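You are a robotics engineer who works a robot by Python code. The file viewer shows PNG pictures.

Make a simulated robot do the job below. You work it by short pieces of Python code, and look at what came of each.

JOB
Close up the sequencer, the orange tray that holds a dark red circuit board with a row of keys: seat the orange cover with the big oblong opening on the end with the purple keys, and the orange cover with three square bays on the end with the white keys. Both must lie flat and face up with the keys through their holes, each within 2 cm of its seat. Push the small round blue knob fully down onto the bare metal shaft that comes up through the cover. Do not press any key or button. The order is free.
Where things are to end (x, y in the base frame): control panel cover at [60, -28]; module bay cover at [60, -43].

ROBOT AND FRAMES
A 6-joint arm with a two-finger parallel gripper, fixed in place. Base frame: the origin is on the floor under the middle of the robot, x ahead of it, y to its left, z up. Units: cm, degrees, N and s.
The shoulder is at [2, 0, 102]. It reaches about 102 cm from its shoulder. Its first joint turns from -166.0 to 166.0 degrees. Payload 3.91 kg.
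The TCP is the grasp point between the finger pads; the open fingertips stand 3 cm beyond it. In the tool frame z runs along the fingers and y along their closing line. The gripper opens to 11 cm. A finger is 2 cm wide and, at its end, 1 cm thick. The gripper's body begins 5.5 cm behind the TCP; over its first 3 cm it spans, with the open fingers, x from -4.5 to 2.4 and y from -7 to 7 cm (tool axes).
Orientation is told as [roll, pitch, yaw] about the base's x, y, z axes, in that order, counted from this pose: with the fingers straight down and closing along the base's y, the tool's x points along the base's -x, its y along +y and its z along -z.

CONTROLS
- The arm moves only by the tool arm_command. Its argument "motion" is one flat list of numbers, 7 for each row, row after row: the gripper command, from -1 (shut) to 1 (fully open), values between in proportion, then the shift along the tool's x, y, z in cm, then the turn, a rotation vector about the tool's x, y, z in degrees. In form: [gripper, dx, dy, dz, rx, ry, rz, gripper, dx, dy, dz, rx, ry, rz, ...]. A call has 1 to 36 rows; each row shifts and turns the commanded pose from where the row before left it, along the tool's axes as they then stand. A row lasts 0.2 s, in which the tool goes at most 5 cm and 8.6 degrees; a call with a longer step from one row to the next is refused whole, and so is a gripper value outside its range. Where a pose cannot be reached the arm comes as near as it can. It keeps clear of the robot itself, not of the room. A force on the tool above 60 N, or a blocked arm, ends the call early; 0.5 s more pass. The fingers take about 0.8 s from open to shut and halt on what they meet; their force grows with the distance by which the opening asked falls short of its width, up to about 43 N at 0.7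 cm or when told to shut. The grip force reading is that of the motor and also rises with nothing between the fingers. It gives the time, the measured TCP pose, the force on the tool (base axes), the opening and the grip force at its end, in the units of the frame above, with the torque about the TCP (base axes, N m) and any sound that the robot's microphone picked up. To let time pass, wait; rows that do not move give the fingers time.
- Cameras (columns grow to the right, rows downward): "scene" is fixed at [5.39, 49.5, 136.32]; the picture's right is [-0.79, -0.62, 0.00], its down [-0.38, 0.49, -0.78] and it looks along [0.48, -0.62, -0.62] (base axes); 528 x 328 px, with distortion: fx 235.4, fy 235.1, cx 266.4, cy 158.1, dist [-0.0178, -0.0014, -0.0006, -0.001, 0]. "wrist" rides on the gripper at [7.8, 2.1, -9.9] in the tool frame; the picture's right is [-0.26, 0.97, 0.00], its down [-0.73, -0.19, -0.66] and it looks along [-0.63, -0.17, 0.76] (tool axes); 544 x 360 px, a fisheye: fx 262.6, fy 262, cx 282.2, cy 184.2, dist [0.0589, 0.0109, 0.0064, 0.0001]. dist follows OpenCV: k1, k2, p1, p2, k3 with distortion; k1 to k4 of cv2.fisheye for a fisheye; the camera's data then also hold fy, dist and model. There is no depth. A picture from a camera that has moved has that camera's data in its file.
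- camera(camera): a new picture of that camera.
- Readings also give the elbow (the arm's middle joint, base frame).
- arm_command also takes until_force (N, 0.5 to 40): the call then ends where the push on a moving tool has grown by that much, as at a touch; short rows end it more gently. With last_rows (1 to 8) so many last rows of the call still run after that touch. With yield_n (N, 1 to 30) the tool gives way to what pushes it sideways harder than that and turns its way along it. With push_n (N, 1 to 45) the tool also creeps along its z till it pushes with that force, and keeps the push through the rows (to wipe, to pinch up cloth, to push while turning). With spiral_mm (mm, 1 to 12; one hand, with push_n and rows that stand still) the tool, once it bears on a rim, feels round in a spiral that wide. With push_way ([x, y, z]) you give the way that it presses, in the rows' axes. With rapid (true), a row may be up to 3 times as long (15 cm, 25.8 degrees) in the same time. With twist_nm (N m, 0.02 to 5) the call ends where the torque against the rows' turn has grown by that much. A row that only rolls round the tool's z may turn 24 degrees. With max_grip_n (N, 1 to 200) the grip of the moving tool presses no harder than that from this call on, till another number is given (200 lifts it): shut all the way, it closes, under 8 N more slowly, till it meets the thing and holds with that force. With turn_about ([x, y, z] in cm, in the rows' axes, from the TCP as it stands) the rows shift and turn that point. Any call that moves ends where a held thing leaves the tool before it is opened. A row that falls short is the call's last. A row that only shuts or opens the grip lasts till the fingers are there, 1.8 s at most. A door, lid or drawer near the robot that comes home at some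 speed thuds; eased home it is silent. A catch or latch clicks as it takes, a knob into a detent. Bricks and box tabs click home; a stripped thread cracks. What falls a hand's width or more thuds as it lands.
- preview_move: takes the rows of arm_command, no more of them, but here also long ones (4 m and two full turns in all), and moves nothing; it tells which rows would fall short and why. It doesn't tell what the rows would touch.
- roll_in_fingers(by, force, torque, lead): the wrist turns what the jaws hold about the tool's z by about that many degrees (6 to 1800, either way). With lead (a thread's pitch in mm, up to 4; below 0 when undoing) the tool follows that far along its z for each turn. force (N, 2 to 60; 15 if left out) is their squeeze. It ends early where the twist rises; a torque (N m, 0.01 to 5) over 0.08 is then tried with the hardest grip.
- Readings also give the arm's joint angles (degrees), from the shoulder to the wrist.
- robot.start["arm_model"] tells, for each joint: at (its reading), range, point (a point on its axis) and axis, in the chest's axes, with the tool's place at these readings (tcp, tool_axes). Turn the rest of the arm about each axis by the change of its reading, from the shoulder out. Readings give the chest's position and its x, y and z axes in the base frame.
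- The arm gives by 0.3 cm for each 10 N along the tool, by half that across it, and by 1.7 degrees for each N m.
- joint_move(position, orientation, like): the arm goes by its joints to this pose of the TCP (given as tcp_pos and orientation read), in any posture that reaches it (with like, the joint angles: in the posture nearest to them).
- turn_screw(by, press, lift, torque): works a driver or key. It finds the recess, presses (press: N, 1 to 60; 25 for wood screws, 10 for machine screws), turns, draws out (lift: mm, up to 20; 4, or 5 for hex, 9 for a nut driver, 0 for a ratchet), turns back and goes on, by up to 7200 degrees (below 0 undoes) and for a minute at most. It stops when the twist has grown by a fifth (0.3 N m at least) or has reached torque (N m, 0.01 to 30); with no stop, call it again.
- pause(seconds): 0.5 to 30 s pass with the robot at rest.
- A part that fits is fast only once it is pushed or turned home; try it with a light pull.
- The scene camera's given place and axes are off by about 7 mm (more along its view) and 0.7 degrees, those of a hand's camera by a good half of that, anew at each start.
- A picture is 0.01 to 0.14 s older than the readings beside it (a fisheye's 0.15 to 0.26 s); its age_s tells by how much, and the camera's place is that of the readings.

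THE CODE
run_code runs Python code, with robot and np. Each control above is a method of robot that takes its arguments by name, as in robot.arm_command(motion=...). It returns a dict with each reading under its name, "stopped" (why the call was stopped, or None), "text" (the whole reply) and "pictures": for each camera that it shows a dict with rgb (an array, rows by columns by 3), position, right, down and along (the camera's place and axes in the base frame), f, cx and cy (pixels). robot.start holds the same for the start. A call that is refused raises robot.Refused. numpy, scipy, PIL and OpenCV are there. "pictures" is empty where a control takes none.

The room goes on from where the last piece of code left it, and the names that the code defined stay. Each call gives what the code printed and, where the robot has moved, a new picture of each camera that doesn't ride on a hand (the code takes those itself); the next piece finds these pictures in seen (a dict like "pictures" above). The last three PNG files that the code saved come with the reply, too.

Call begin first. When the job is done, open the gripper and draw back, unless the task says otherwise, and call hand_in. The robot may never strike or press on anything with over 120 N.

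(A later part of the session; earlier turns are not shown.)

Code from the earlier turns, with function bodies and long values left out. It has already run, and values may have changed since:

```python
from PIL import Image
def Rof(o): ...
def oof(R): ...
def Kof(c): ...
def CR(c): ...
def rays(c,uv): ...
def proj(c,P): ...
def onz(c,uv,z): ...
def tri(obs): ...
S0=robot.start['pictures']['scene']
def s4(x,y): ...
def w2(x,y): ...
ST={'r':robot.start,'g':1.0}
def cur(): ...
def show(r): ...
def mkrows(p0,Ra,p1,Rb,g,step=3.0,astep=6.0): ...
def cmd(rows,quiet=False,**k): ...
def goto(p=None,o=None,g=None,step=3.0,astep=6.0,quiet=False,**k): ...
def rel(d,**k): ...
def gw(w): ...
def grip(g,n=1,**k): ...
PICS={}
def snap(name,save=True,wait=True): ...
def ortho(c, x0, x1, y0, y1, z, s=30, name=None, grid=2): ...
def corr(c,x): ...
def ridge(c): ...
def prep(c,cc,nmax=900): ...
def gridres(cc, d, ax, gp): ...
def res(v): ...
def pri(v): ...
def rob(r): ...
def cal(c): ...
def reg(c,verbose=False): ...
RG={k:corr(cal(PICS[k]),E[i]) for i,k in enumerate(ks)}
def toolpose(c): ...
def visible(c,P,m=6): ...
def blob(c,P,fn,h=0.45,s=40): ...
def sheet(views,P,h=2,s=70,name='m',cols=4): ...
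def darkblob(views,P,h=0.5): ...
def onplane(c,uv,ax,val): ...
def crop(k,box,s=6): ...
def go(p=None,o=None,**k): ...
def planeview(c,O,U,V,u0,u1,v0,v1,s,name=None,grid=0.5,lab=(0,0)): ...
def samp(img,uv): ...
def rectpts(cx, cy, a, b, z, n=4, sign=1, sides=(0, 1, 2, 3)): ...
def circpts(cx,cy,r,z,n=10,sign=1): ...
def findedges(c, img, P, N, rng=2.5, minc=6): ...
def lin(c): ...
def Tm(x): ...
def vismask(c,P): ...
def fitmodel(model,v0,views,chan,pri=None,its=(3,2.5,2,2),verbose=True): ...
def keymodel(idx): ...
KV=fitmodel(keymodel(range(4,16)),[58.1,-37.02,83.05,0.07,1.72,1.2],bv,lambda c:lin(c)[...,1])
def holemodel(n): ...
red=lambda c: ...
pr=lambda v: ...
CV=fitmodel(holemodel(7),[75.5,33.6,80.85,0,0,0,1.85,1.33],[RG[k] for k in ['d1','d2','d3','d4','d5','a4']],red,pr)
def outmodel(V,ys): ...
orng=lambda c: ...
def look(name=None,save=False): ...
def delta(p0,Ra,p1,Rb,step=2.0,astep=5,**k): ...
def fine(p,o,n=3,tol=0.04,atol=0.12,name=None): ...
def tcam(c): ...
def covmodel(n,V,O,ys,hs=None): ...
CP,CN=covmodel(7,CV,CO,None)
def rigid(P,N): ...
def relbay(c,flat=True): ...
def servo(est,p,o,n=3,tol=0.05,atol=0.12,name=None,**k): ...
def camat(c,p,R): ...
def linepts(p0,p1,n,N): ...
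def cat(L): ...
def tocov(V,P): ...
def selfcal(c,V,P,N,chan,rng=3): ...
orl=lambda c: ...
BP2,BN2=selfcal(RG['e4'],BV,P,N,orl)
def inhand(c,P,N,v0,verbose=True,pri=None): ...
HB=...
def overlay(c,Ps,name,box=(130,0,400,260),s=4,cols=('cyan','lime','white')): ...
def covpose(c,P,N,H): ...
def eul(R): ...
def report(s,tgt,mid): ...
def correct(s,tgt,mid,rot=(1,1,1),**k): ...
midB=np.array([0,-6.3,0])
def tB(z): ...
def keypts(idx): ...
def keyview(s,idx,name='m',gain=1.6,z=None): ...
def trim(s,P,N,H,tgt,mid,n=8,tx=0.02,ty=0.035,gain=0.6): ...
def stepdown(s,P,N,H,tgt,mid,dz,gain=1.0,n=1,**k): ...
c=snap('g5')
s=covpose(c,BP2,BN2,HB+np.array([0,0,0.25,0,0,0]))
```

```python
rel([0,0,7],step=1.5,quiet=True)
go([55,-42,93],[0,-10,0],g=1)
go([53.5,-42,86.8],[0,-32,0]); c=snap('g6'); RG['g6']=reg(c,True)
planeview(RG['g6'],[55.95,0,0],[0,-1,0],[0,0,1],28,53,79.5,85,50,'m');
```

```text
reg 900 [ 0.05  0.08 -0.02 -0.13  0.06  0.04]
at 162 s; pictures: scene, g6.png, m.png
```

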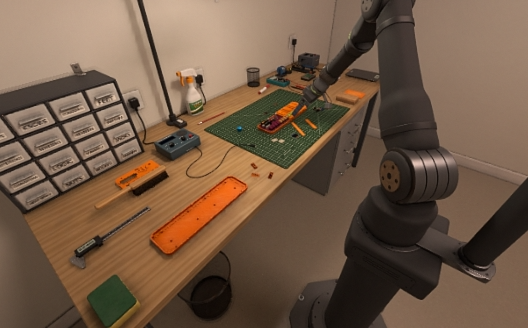

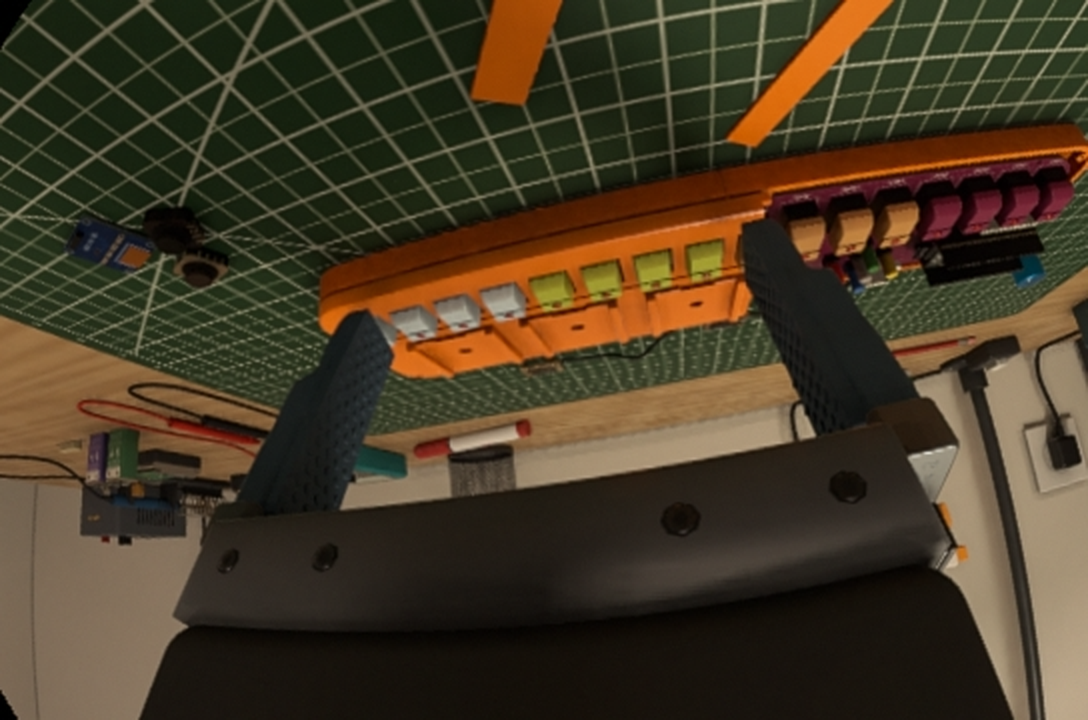

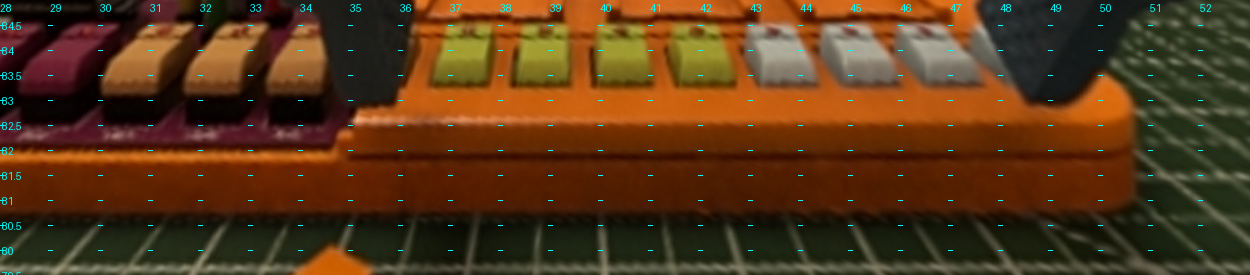

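```python
go([55,-40,94],[0,-10,0])
go([60,-30,93],[0,0,45]); c=snap('h0',False); RG['h0']=reg(c)
go([60,-28,90],[0,0,90]); c=snap('h1'); RG['h1']=reg(c,True)
go([60,-22,90],[0,10,90]); c=snap('h2',False); RG['h2']=reg(c,True)
KV2=fitmodel(keymodel(range(4,8)),KV,[RG[k] for k in ['h0','h1','h2']],lambda c:lin(c)[...,1],pri=lambda v:[(v[3]-KV[3])/0.01])
KV3=fitmodel(keymodel(range(4,8)),KV,[RG[k] for k in ['b3','b5','b6']],lambda c:lin(c)[...,1],pri=lambda v:[(v[3]-KV[3])/0.01])
print('handle',tri([(RG['d2'],w2(210,395)),(RG['d5'],w2(258,498))]),tri([(RG['d2'],w2(130,262)),(RG['d5'],w2(168,400)),(RG['d1'],w2(176,422))]))
print('cab corner',tri([(RG['d2'],w2(272,158)),(RG['d5'],w2(276,264)),(RG['d1'],w2(262,222))]))
print('brush',tri([(RG['d2'],w2(693,372)),(RG['d1'],w2(684,416)),(RG['d5'],w2(718,334))]))
Image.fromarray(np.vstack([np.hstack([planeview(RG[k],[0,0,84.2],[0,-1,0],[1,0,0],-37,-21,68,75,40,grid=1) for k in row]) for row in [['d1','d2'],['a4','d5'],['c6','c5']]])).save('m.png')
```

```text
reg 900 [-0.05  0.14  0.13 -0.03  0.   -0.  ]
reg 900 [ 0.01 -0.01 -0.    0.05  0.05  0.05]
n 133 med 0.191 [58.075, -36.999, 83.071, 0.113, 1.713, 1.076]
n 186 med 0.11 [58.074, -37.007, 83.064, 0.113, 1.719, 1.074]
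handle (array([86.35, 27.03, 94.14]), [0.12, 0.12]) (array([89.66, 22.28, 91.89]), [0.06, 0.06, 0.0])
cab corner (array([90.19, 19.69, 80.18]), [0.02, 0.04, 0.06])
brush (array([71.64, 34.21, 84.48]), [0.08, 0.06, 0.04])
at 170 s; pictures: scene, h1.png, m.png
```

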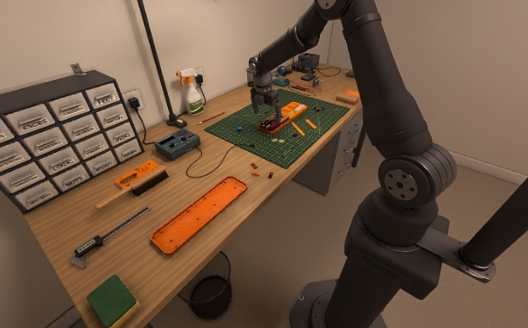

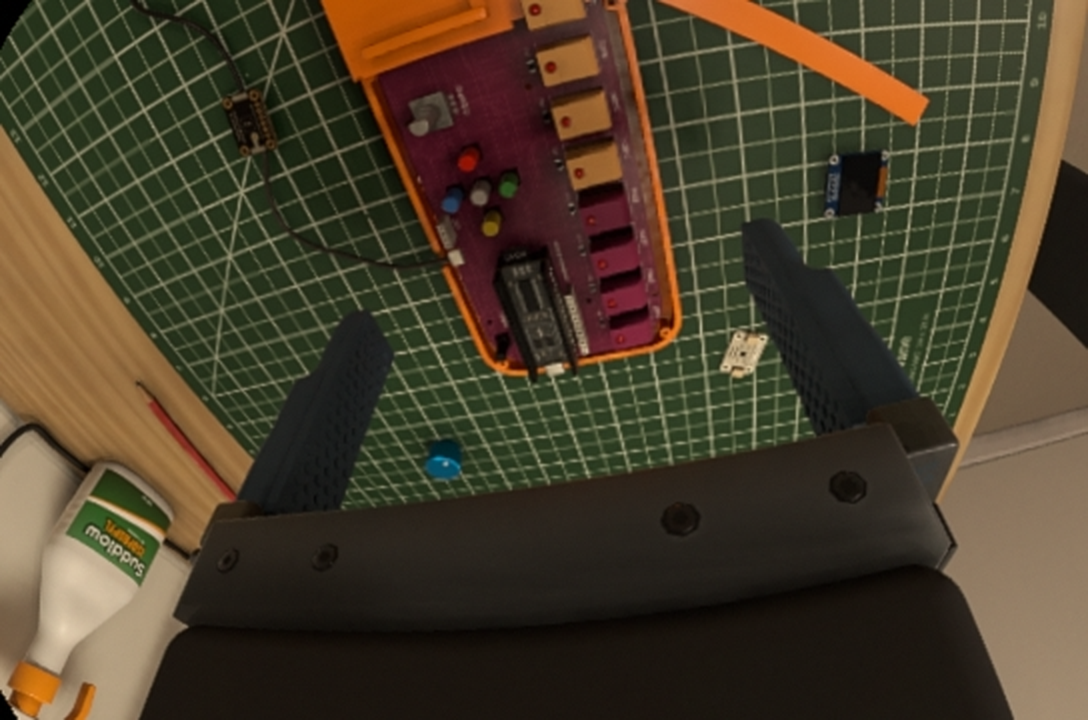

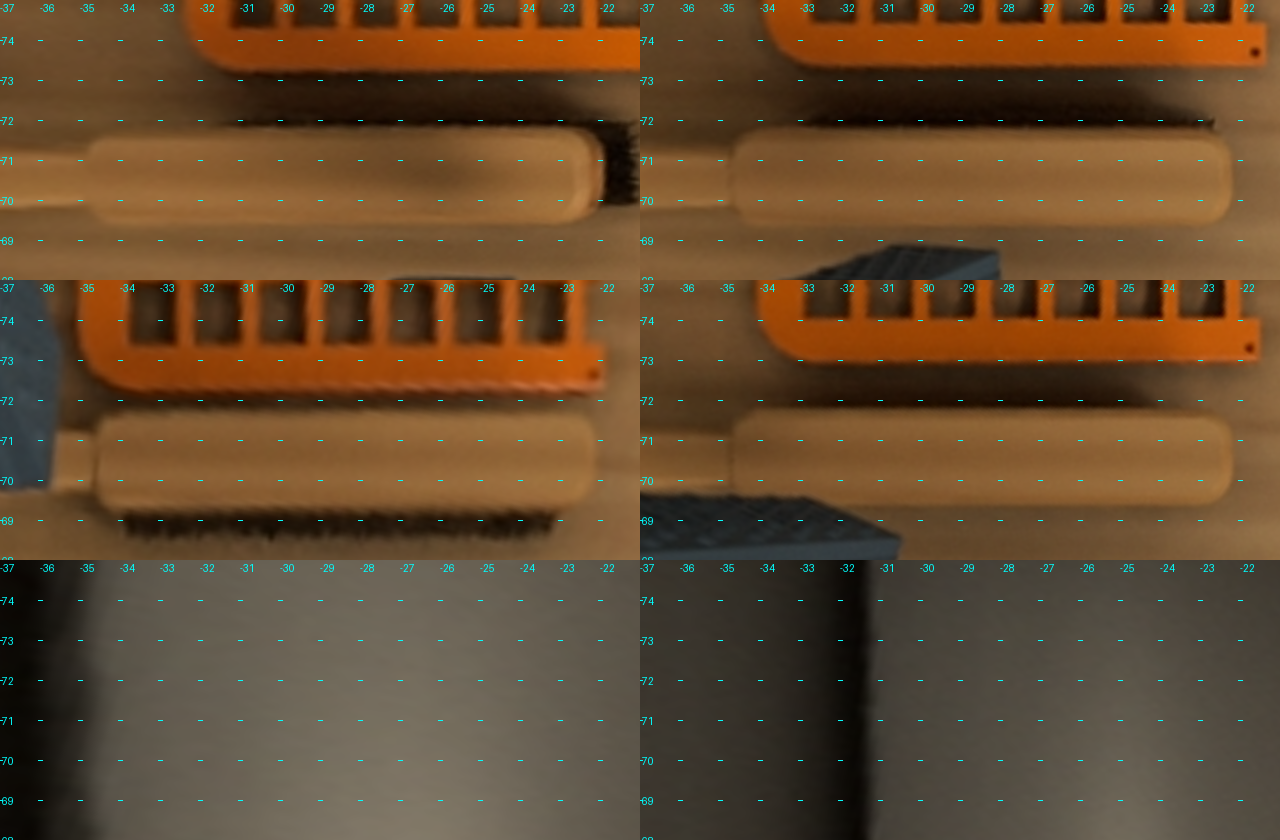

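```python
go([62,-10,96],[0,0,90],step=4)
go([70,22,92],[0,0,90],step=4,g=gw(6.7))
go([77.6,28.2,89],[0,0,90],step=1.5)
def relctl(c,V=None):
    V=CV if V is None else V
    cc=cal(c); v=fitmodel(rigid(CP,CN),V[:6],[cc],red,lambda v:[v[3]/0.1,v[4]/0.1],verbose=False,its=(4,3,2,2))
    p,R=toolpose(c); Rv=Tm(v); Rb=Tm(V)
    return Rb@Rv.T@(p-v[:3])+V[:3],Rb@Rv.T@R
c,q,R=servo(relctl,[77.85,28.3,86],[0,0,90],n=1,name='i1',step=1); print(ST['r']['joint angles'],ST['r']['width'])
```

```text
at [77.6  28.36 88.74] [ 0.13  0.05 90.08] err 2.754 0.16 F [-0.9, 0.4, 0.1]
  at [78.01 28.31 86.16] [ 0.02 -0.08 90.06] err 0.223 0.10 F [0.3, 0.9, 0.1]
[-20.4, 81.7, 0.0, 10.4, 0.0, 88.0, -69.7] 6.7
at 178 s; pictures: scene, i1.png
```

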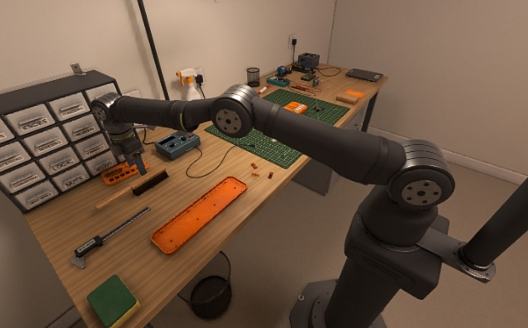

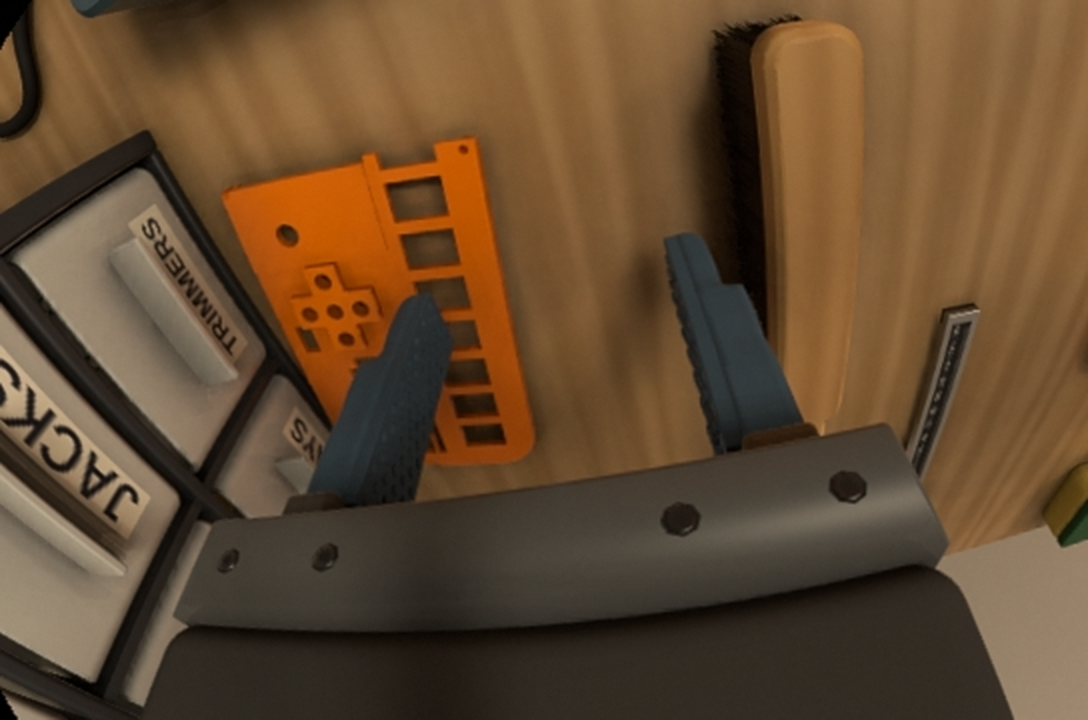

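```python
ST['r']=robot.pause(seconds=2); show(ST['r'])
c=snap('i2'); RG['i2']=cal(c); RG['i1']=cal(PICS['i1']); print(toolpose(c)[0],oof(toolpose(c)[1]))
print('diff',np.abs(PICS['i1']['rgb'].astype(float)-c['rgb']).mean())
ortho(RG['i2'],68,93,14,42,80.92,40,'o1',1)
a=Image.fromarray(S0['rgb']).crop((80,130,240,230)).resize((640,400),Image.LANCZOS); b=Image.fromarray(seen['scene']['rgb']).crop((80,130,240,230)).resize((640,400),Image.LANCZOS)
Image.fromarray(np.hstack([np.array(a),np.array(b)])).save('m.png')
```

```text
t 179.8 p [77.98, 28.35, 86.09] o [0.0, 0.0, 90.1] F [0.4, -0.3, 0.3] T [-0.04, 0.03, 0.02] w 6.7 gf 0.1 stop None
   > mean force: [-0.12, -0.18, 0.09]
[78.01 28.31 86.15] [ 0.02 -0.1  90.07]
diff 0.8763599537037037
at 180 s; pictures: scene, i2.png, o1.png, m.png
```

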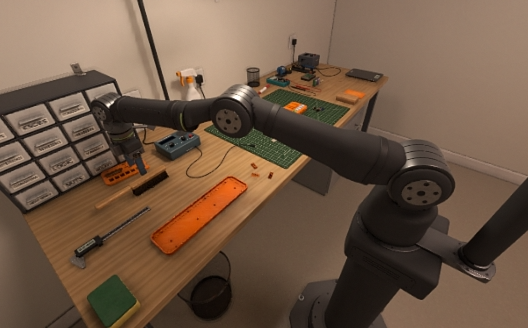

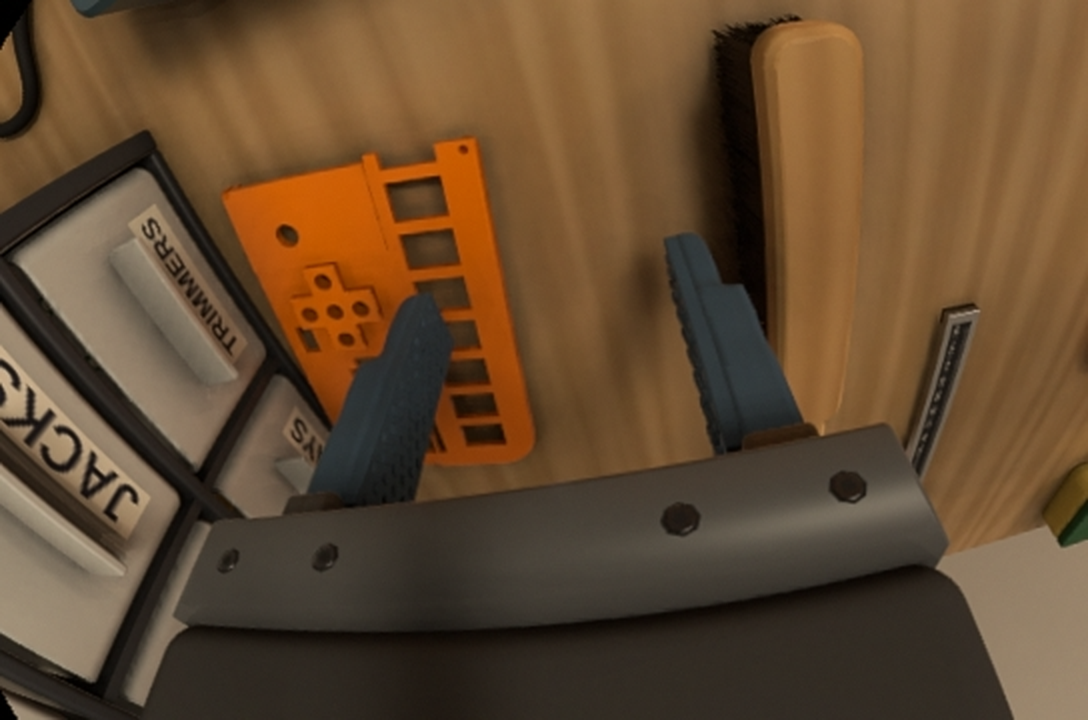

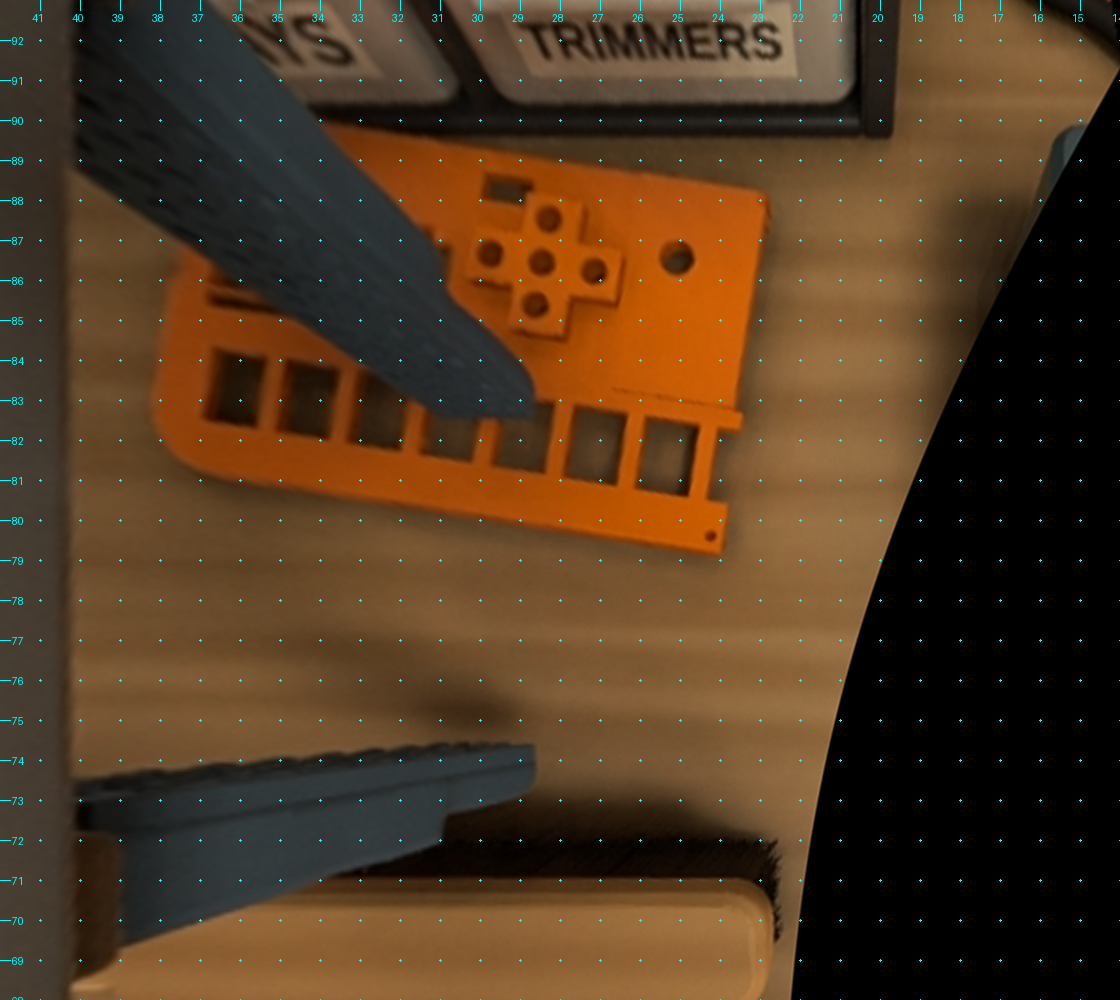

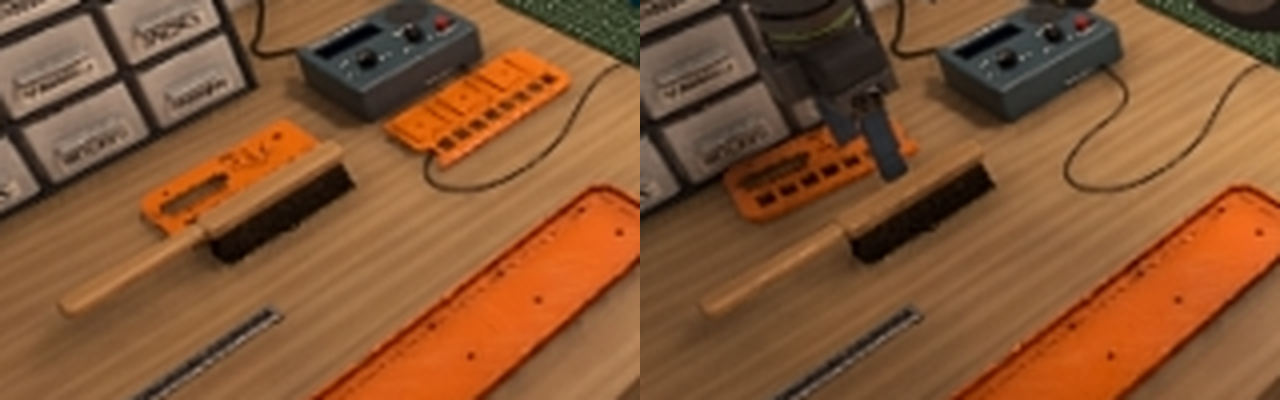

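```python
CV2=fitmodel(rigid(CP,CN),[83.3,36.05,80.925,0,0,-9],[RG['i2']],red,lambda v:[v[3]/0.05,v[4]/0.05,(v[2]-80.925)/0.05],its=(5,4,3,2))
go([76,27,91],[0,0,90],step=1.5)
go([70,25,93],[0,-10,45]); go([73,28,91],[0,-20,-9],g=gw(6.2))
h3=CV2[:3]+Tm(CV2)@[0,-5.4,0]; print(h3)
go(h3+[-0.3,0,6],[0,-20,CV2[5]],step=1.5)
c=snap('i3'); RG['i3']=cal(c); print(ST['r']['joint angles'])
CV3=fitmodel(rigid(CP,CN),CV2,[RG['i3']],red,lambda v:[v[3]/0.05,v[4]/0.05,(v[2]-80.925)/0.05],its=(5,4,3,2))
```

```text
n 86 med 0.099 [83.234, 35.953, 81.046, 0.02, 0.004, -9.029]
[82.39 30.62 81.04]
[-23.5, 77.8, 0.0, 19.0, -12.1, 66.8, 35.8]
n 112 med 0.098 [83.083, 35.844, 80.966, -0.037, 0.01, -8.973]
at 189 s; pictures: scene, i3.png
```

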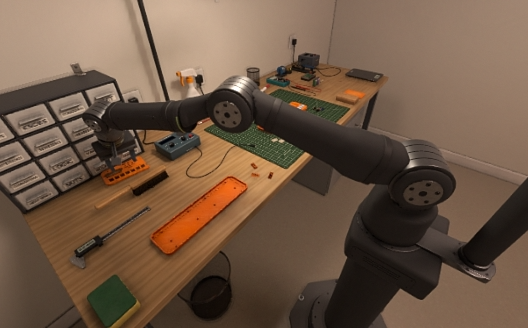

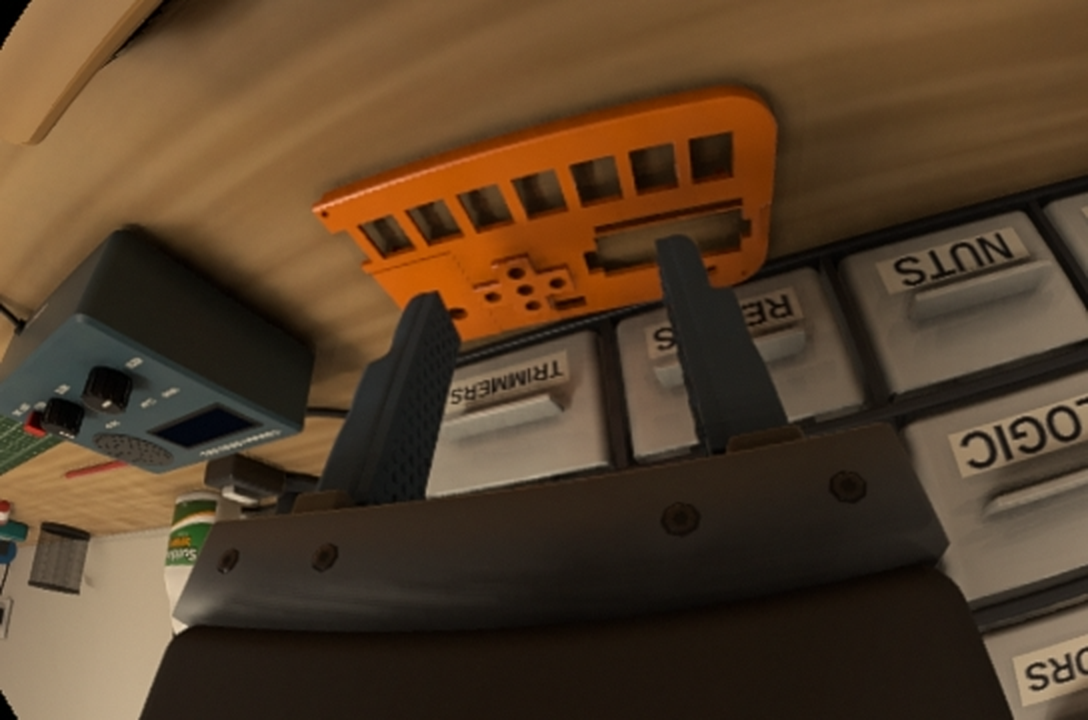

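```python
CVn=CV3.copy(); CVn[2]=80.925
h3=CVn[:3]+Tm(CVn)@[0,-5.4,0]; Rz=Tm([0,0,0,0,0,CVn[5]])
tgt=h3+Rz@[-0.4,-0.08,3.5]
c,q,R=servo(lambda c:relctl(c,CVn),tgt,[0,-20,CVn[5]],n=2,tol=0.1,atol=0.6,step=1)
d=R.T@np.array([0,0,-0.15])
r=cmd([[ST['g'],*d,0,0,0]]*6,until_force=3)
c=snap('i4'); q,R=relctl(c,CVn); print(q,oof(R))
```

```text
at [82.11 30.44 86.82] [ -0.43 -20.11  -9.01] err 2.410 0.46 F [0.8, 1.1, -0.1]
  at [81.85 30.65 84.39] [  0.37 -20.12  -8.79] err 0.165 0.48 F [0.0, -0.1, 0.3]
  at [81.85 30.47 84.48] [ -0.1  -19.76  -9.23] err 0.058 0.39 F [1.0, -0.6, 0.0]
t 193.2 p [81.76, 30.42, 83.68] o [-0.1, -19.7, -9.2] F [-0.4, -0.4, -0.8] T [0.0, 0.04, -0.01] w 6.21 gf 0.0 stop None
[81.82 30.46 83.61] [ -0.03 -19.69  -9.11]
at 194 s; pictures: scene, i4.png
```

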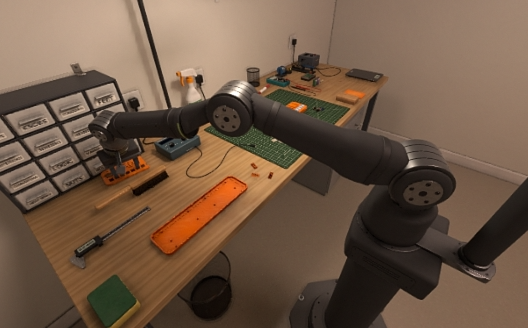

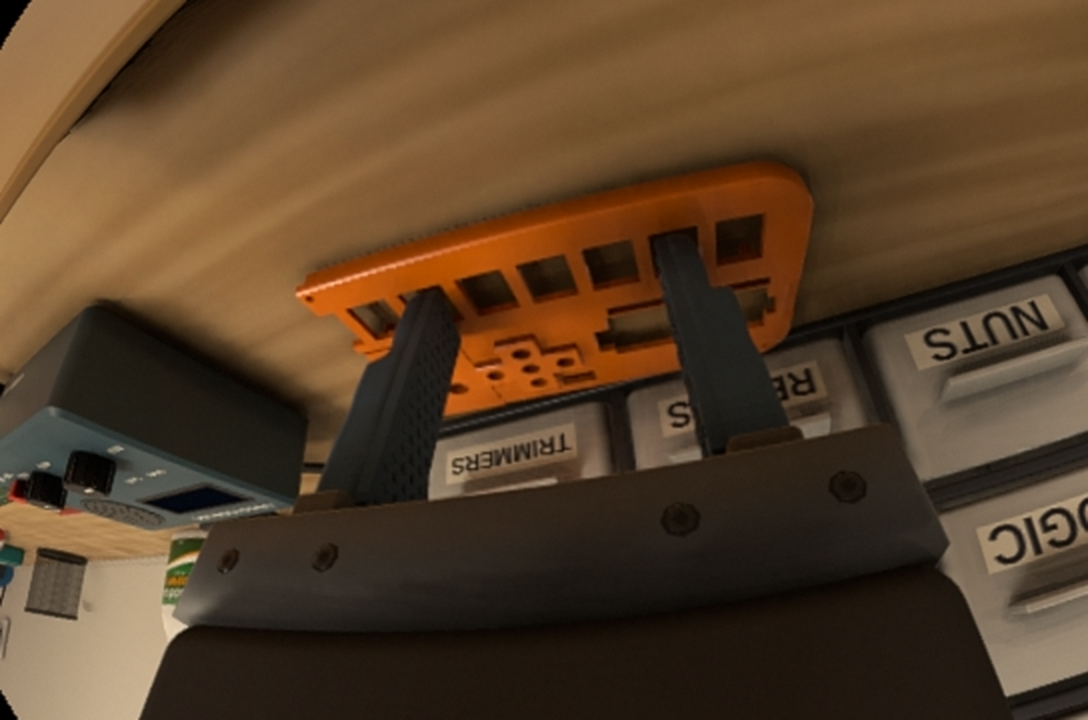

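```python
cmd([[ST['g'],*(R.T@np.array([0,0,-0.08])),0,0,0]],until_force=3,quiet=True)
q=q+[0,0,-0.08]
r=delta(q,R,q+[-2.5,0,0],R,step=0.3,until_force=8)
c=snap('i5')
```

```text
t 196.5 p [79.44, 30.45, 83.52] o [-0.1, -19.7, -9.2] F [0.2, 0.0, 0.2] T [0.04, -0.01, 0.0] w 6.21 gf 0.0 stop None
at 197 s; pictures: scene, i5.png
```

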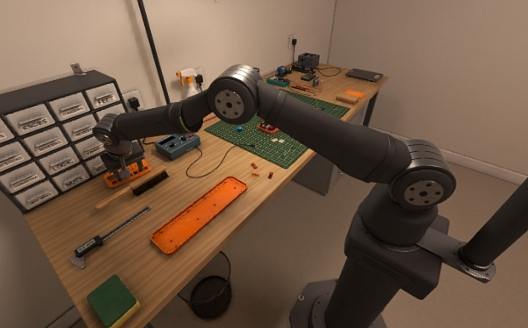

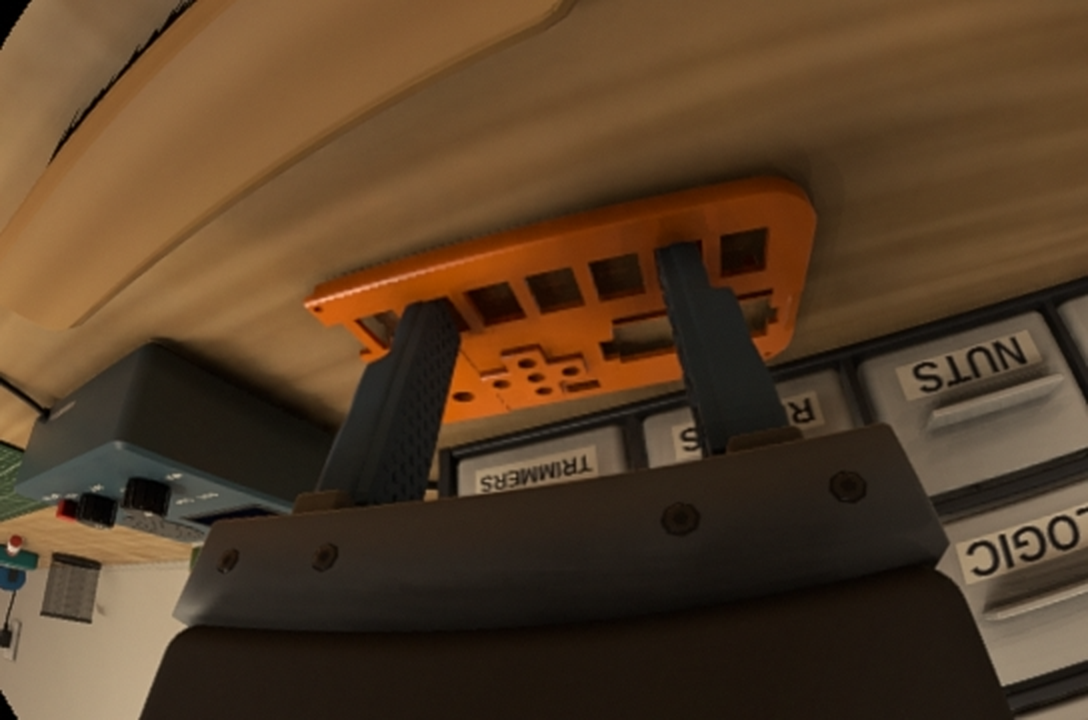

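```python
q,R=toolpose(PICS['i5']); print(q,oof(R))
Rb=Tm([0,0,0,0,0,8.8])@R
r=delta(q,R,[75.75,26.6,q[2]],Rb,step=0.35,until_force=8)
c=snap('i6'); RG['i6']=cal(c); q,R=toolpose(c); print(q,oof(R))
ortho(RG['i6'],68,88,16,38,80.92,40,'o1',1);
```

```text
[79.3  30.68 83.51] [ -0.08 -19.78  -9.24]
t 200.5 p [75.99, 26.44, 83.56] o [-0.4, -19.7, -0.4] F [0.3, 0.6, -0.2] T [0.0, 0.0, -0.02] w 6.21 gf 0.1 stop None
[75.95 26.51 83.57] [ -0.21 -19.8   -0.44]
at 201 s; pictures: scene, i6.png, o1.png
```

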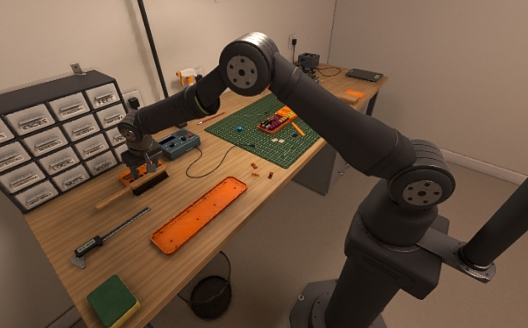

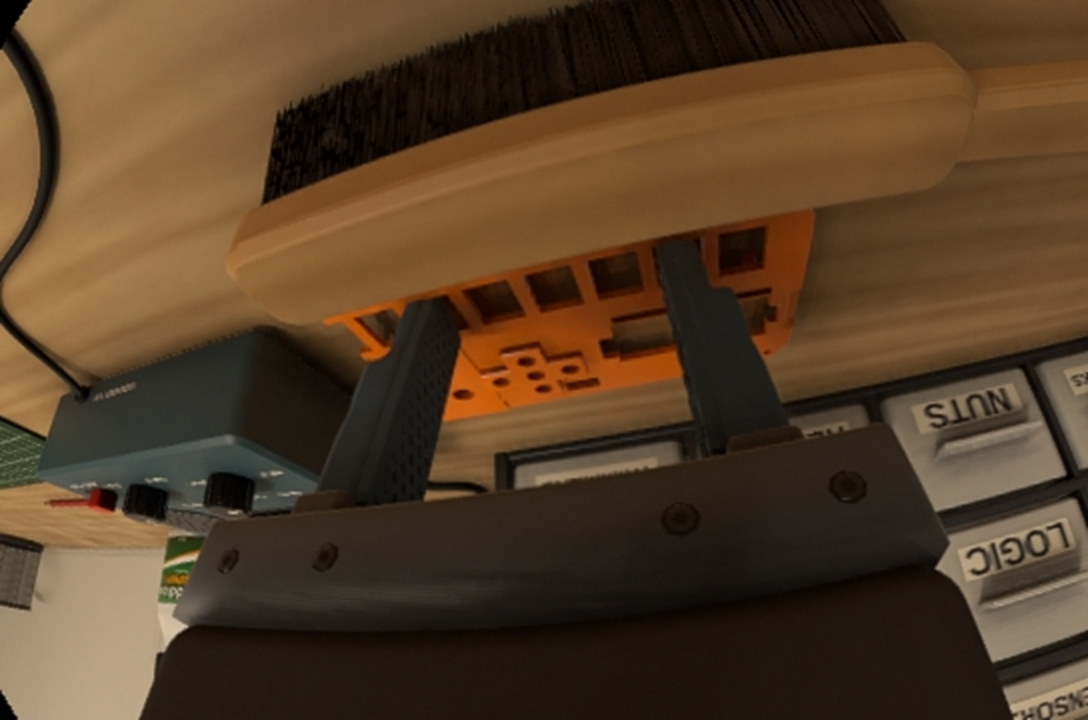

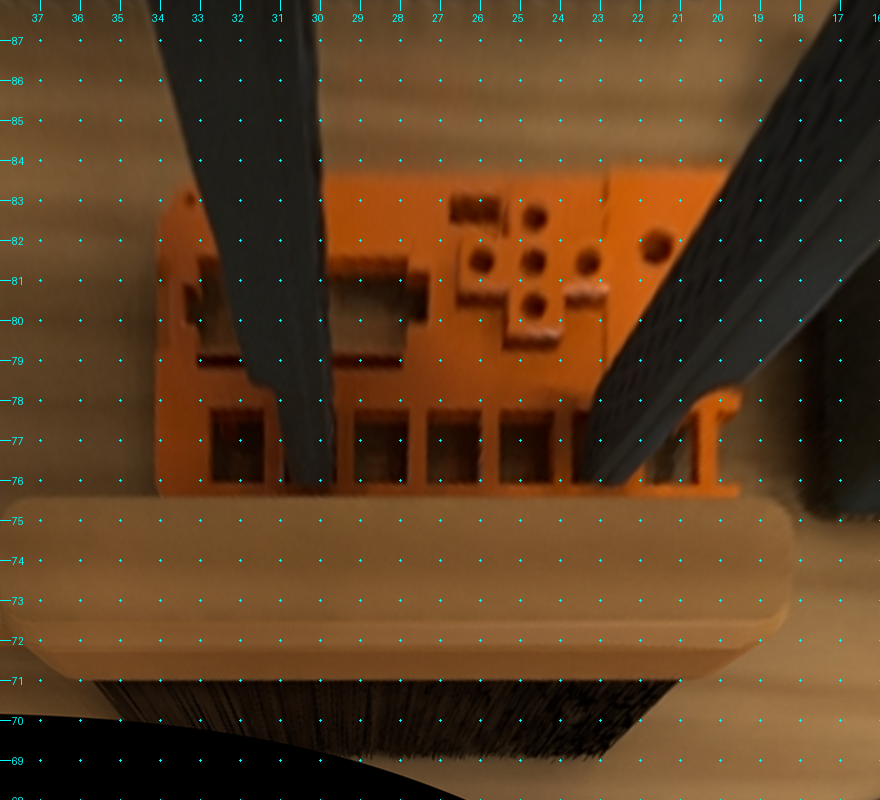

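```python
r=delta(q,R,q+[-0.7,-0.2,0],R,step=0.25,until_force=8,quiet=True)
r=delta(q,R,q+[0.15,0,0.1],R,step=0.25,quiet=True)
r=delta(q,R,q+[0,0,1.2],R,step=0.3,quiet=True)
c=snap('i7',False)
rel([0,0,6],step=1.5,quiet=True)
go([72,25,92],[0,-5,45]); go([74,25,91],[0,0,90],g=gw(10.0))
go([77.8,26.3,88.5],[0,0,90],step=1.5)
c=snap('i8'); RG['i8']=cal(c); ortho(RG['i8'],68,88,16,38,80.92,40,'o1',1)
CV4=fitmodel(rigid(CP,CN),[76.2,31.9,80.925,0,0,0],[RG['i8']],red,lambda v:[v[3]/0.05,v[4]/0.05,(v[2]-80.925)/0.05],its=(6,4,3,2))
```

```text
n 112 med 0.099 [75.776, 31.793, 80.945, 0.001, 0.001, -0.285]
at 211 s; pictures: scene, i8.png, o1.png
```

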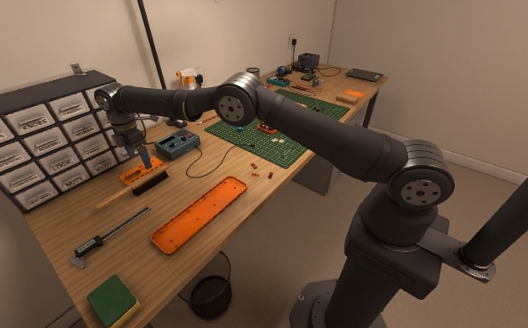

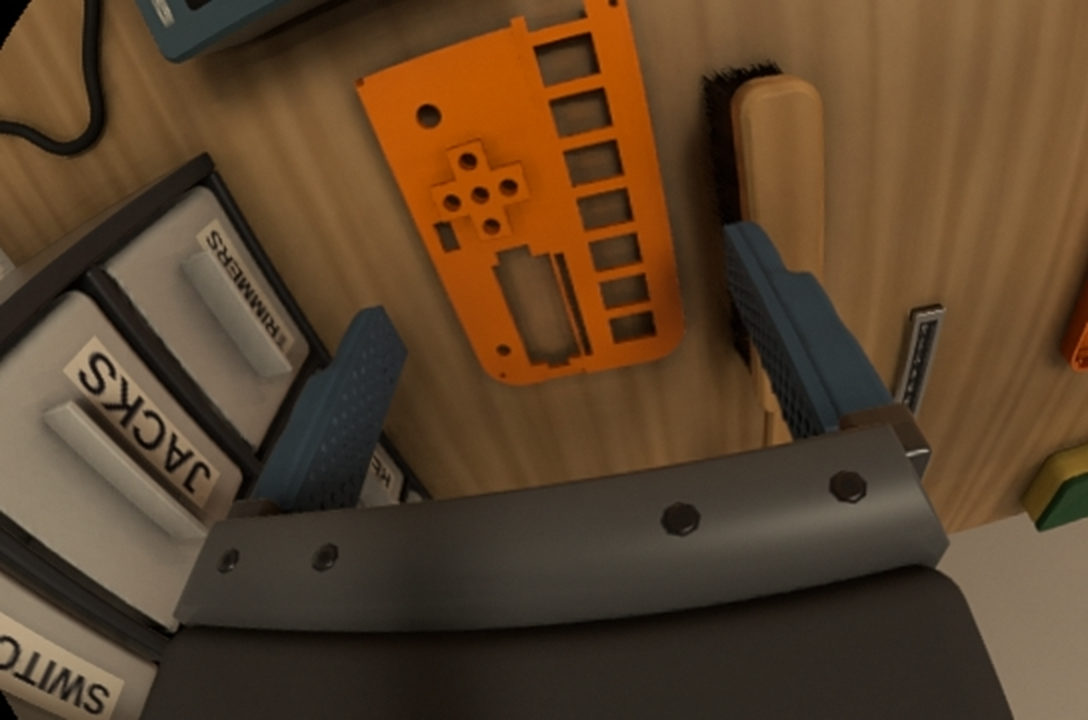

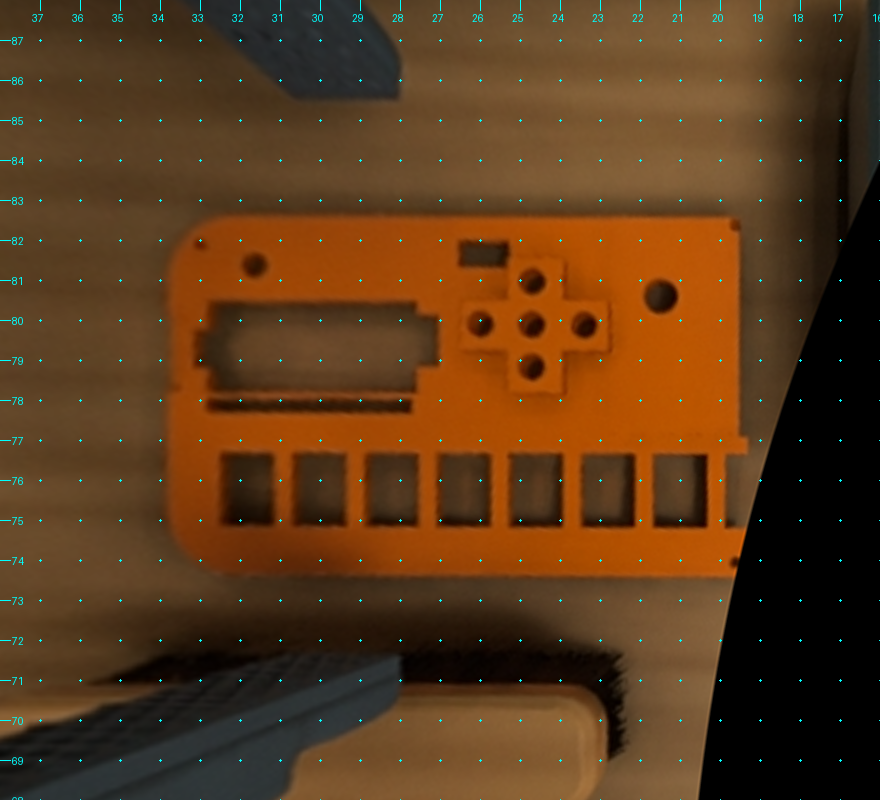

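```python
CVn=CV4.copy(); CVn[2]=80.925
est=lambda c:relctl(c,CVn)
grip(gw(6.7),quiet=True)
c,q,R=servo(est,[78.2,26.4,84.5],[0,0,89.7],n=1,step=1)
r=cmd([[ST['g'],0,0,0.15,0,0,0]]*8,until_force=3)
r=cmd([[ST['g'],0,0,0.15,0,0,0]]); ST['r']=robot.pause(seconds=0.6); show(ST['r'])
```

```text
at [77.65 26.45 88.39] [-0.2   0.21 89.72] err 3.926 0.29 F [0.2, -0.7, -0.5]
  at [78.19 26.37 84.51] [ 0.14 -0.19 89.7 ] err 0.037 0.24 F [-0.2, 0.7, -0.2]
t 217.4 p [78.32, 26.48, 83.95] o [0.1, -0.2, 89.8] F [-1.1, -0.3, 0.3] T [-0.01, 0.06, 0.0] w 6.71 gf 0.0 stop stopped in row 7: the force on the tool changed by as much as was asked; the commanded pose now lies on the row's line, as far along as the tool got
   > stopped in row 7: the force on the tool changed by as much as was asked; the commanded pose now lies on the row's line, as far along as the tool got
t 218.0 p [78.28, 26.34, 83.89] o [0.0, -0.2, 89.8] F [-1.7, 0.0, 3.8] T [-0.04, 0.03, 0.03] w 6.71 gf 0.1 stop None
t 218.6 p [78.28, 26.34, 83.89] o [0.0, -0.2, 89.8] F [-1.2, 0.5, 4.1] T [0.0, -0.01, -0.01] w 6.71 gf 0.0 stop None
   > mean force: [-1.13, 0.15, 3.85]
at 219 s; pictures: scene
```

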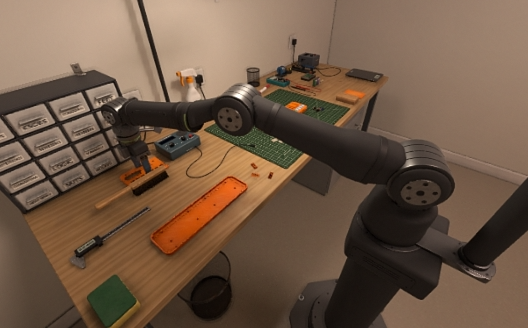

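```python
r=cmd([[ST['g'],0.05,-0.15,0,0,0,0]]*5)
r=cmd([[ST['g'],0,0,-0.4,0,0,0]]*3,quiet=True)
c=snap('i9'); RG['i9']=cal(c); print(toolpose(c)[0]); ortho(RG['i9'],68,88,16,38,80.92,40,'o1',1)
CV5=fitmodel(rigid(CP,CN),CVn+[0.5,-0.2,0,0,0,0],[RG['i9']],red,lambda v:[v[3]/0.05,v[4]/0.05,(v[2]-80.925)/0.05],its=(8,5,3,2))
```

```text
t 219.9 p [79.2, 26.18, 83.93] o [0.0, -0.2, 89.8] F [-1.2, 0.0, 5.2] T [-0.04, 0.02, 0.0] w 6.7 gf 0.0 stop None
[79.09 26.22 84.92]
n 105 med 0.097 [76.7, 31.641, 80.864, 0.002, 0.001, -0.328]
at 221 s; pictures: scene, i9.png, o1.png
```

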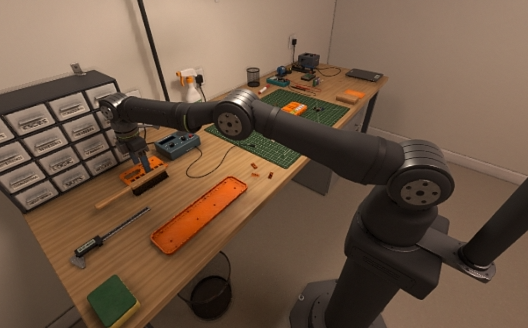

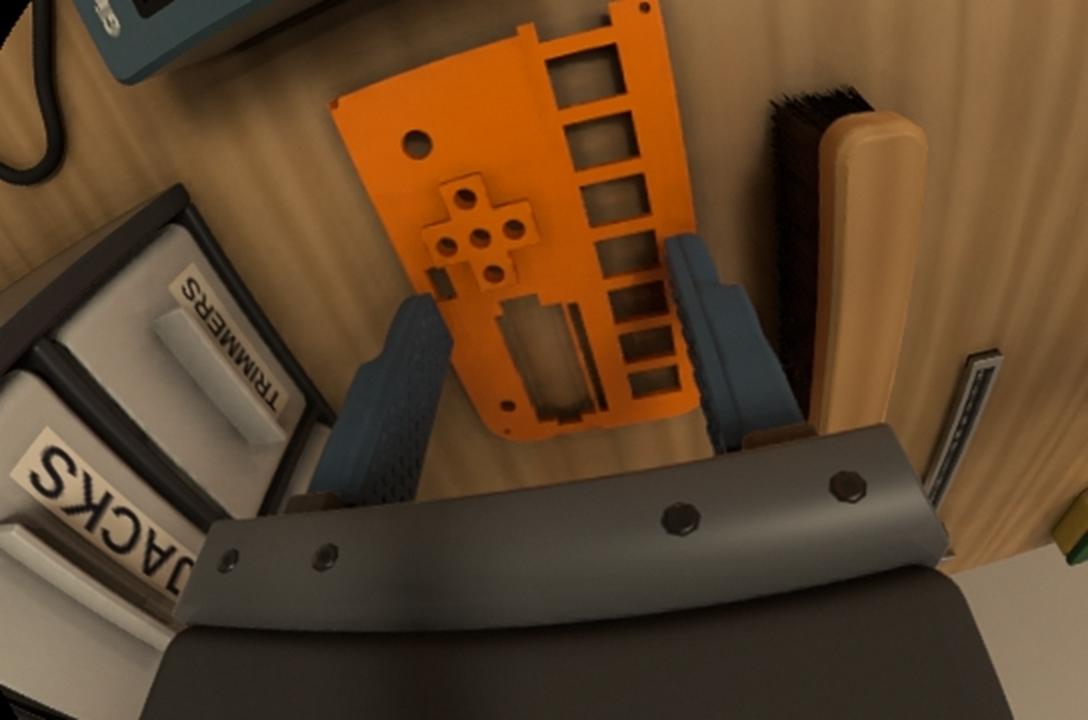

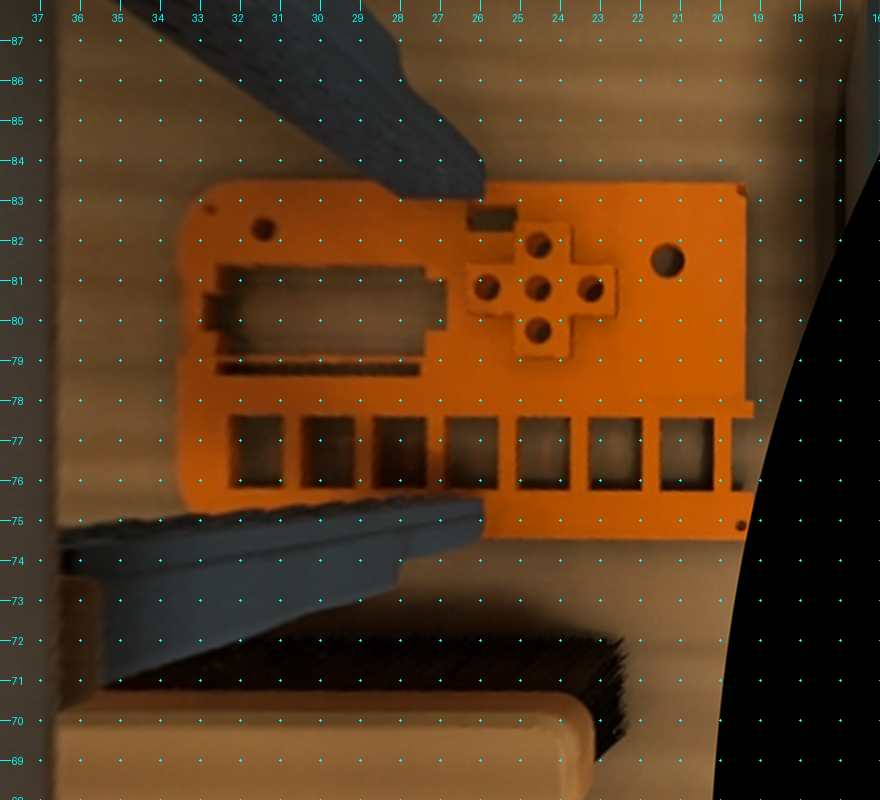

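```python
CVn=CV5.copy(); CVn[2]=80.925
grip(gw(9.9),quiet=True)
gp=CVn[:3]+Tm(CVn)@[2.33+0.08,-5.9,0]; print(gp)
c,q,R=servo(est,[gp[0],gp[1],84.5],[0,0,89.67],n=2,step=1,tol=0.08,atol=0.4)
r=cmd([[ST['g'],0,0,0.15,0,0,0]]*13,until_force=3)
c=snap('j1'); q,R=est(c); print(q,oof(R),ST['r']['joint angles'])
```

```text
[79.08 25.73 80.92]
  at [79.09 26.22 84.97] [ 0.11 -0.19 89.73] err 0.680 0.22 F [0.6, 0.9, -0.5]
  at [79.06 25.71 84.46] [-0.29  0.27 89.71] err 0.049 0.40 F [1.1, -0.1, 1.0]
t 226.7 p [79.05, 25.83, 83.02] o [0.0, 0.3, 89.8] F [0.0, 0.2, 0.7] T [0.0, 0.03, 0.0] w 9.9 gf 0.7 stop stopped in row 12: the force on the tool changed by as much as was asked; the commanded pose now lies on the row's line, as far along as the tool got
   > stopped in row 12: the force on the tool changed by as much as was asked; the commanded pose now lies on the row's line, as far along as the tool got
[79.11 25.74 82.96] [-0.25  0.24 89.74] [-18.5, 84.2, 0.0, 9.7, -0.2, 86.0, -71.3]
at 227 s; pictures: scene, j1.png
```

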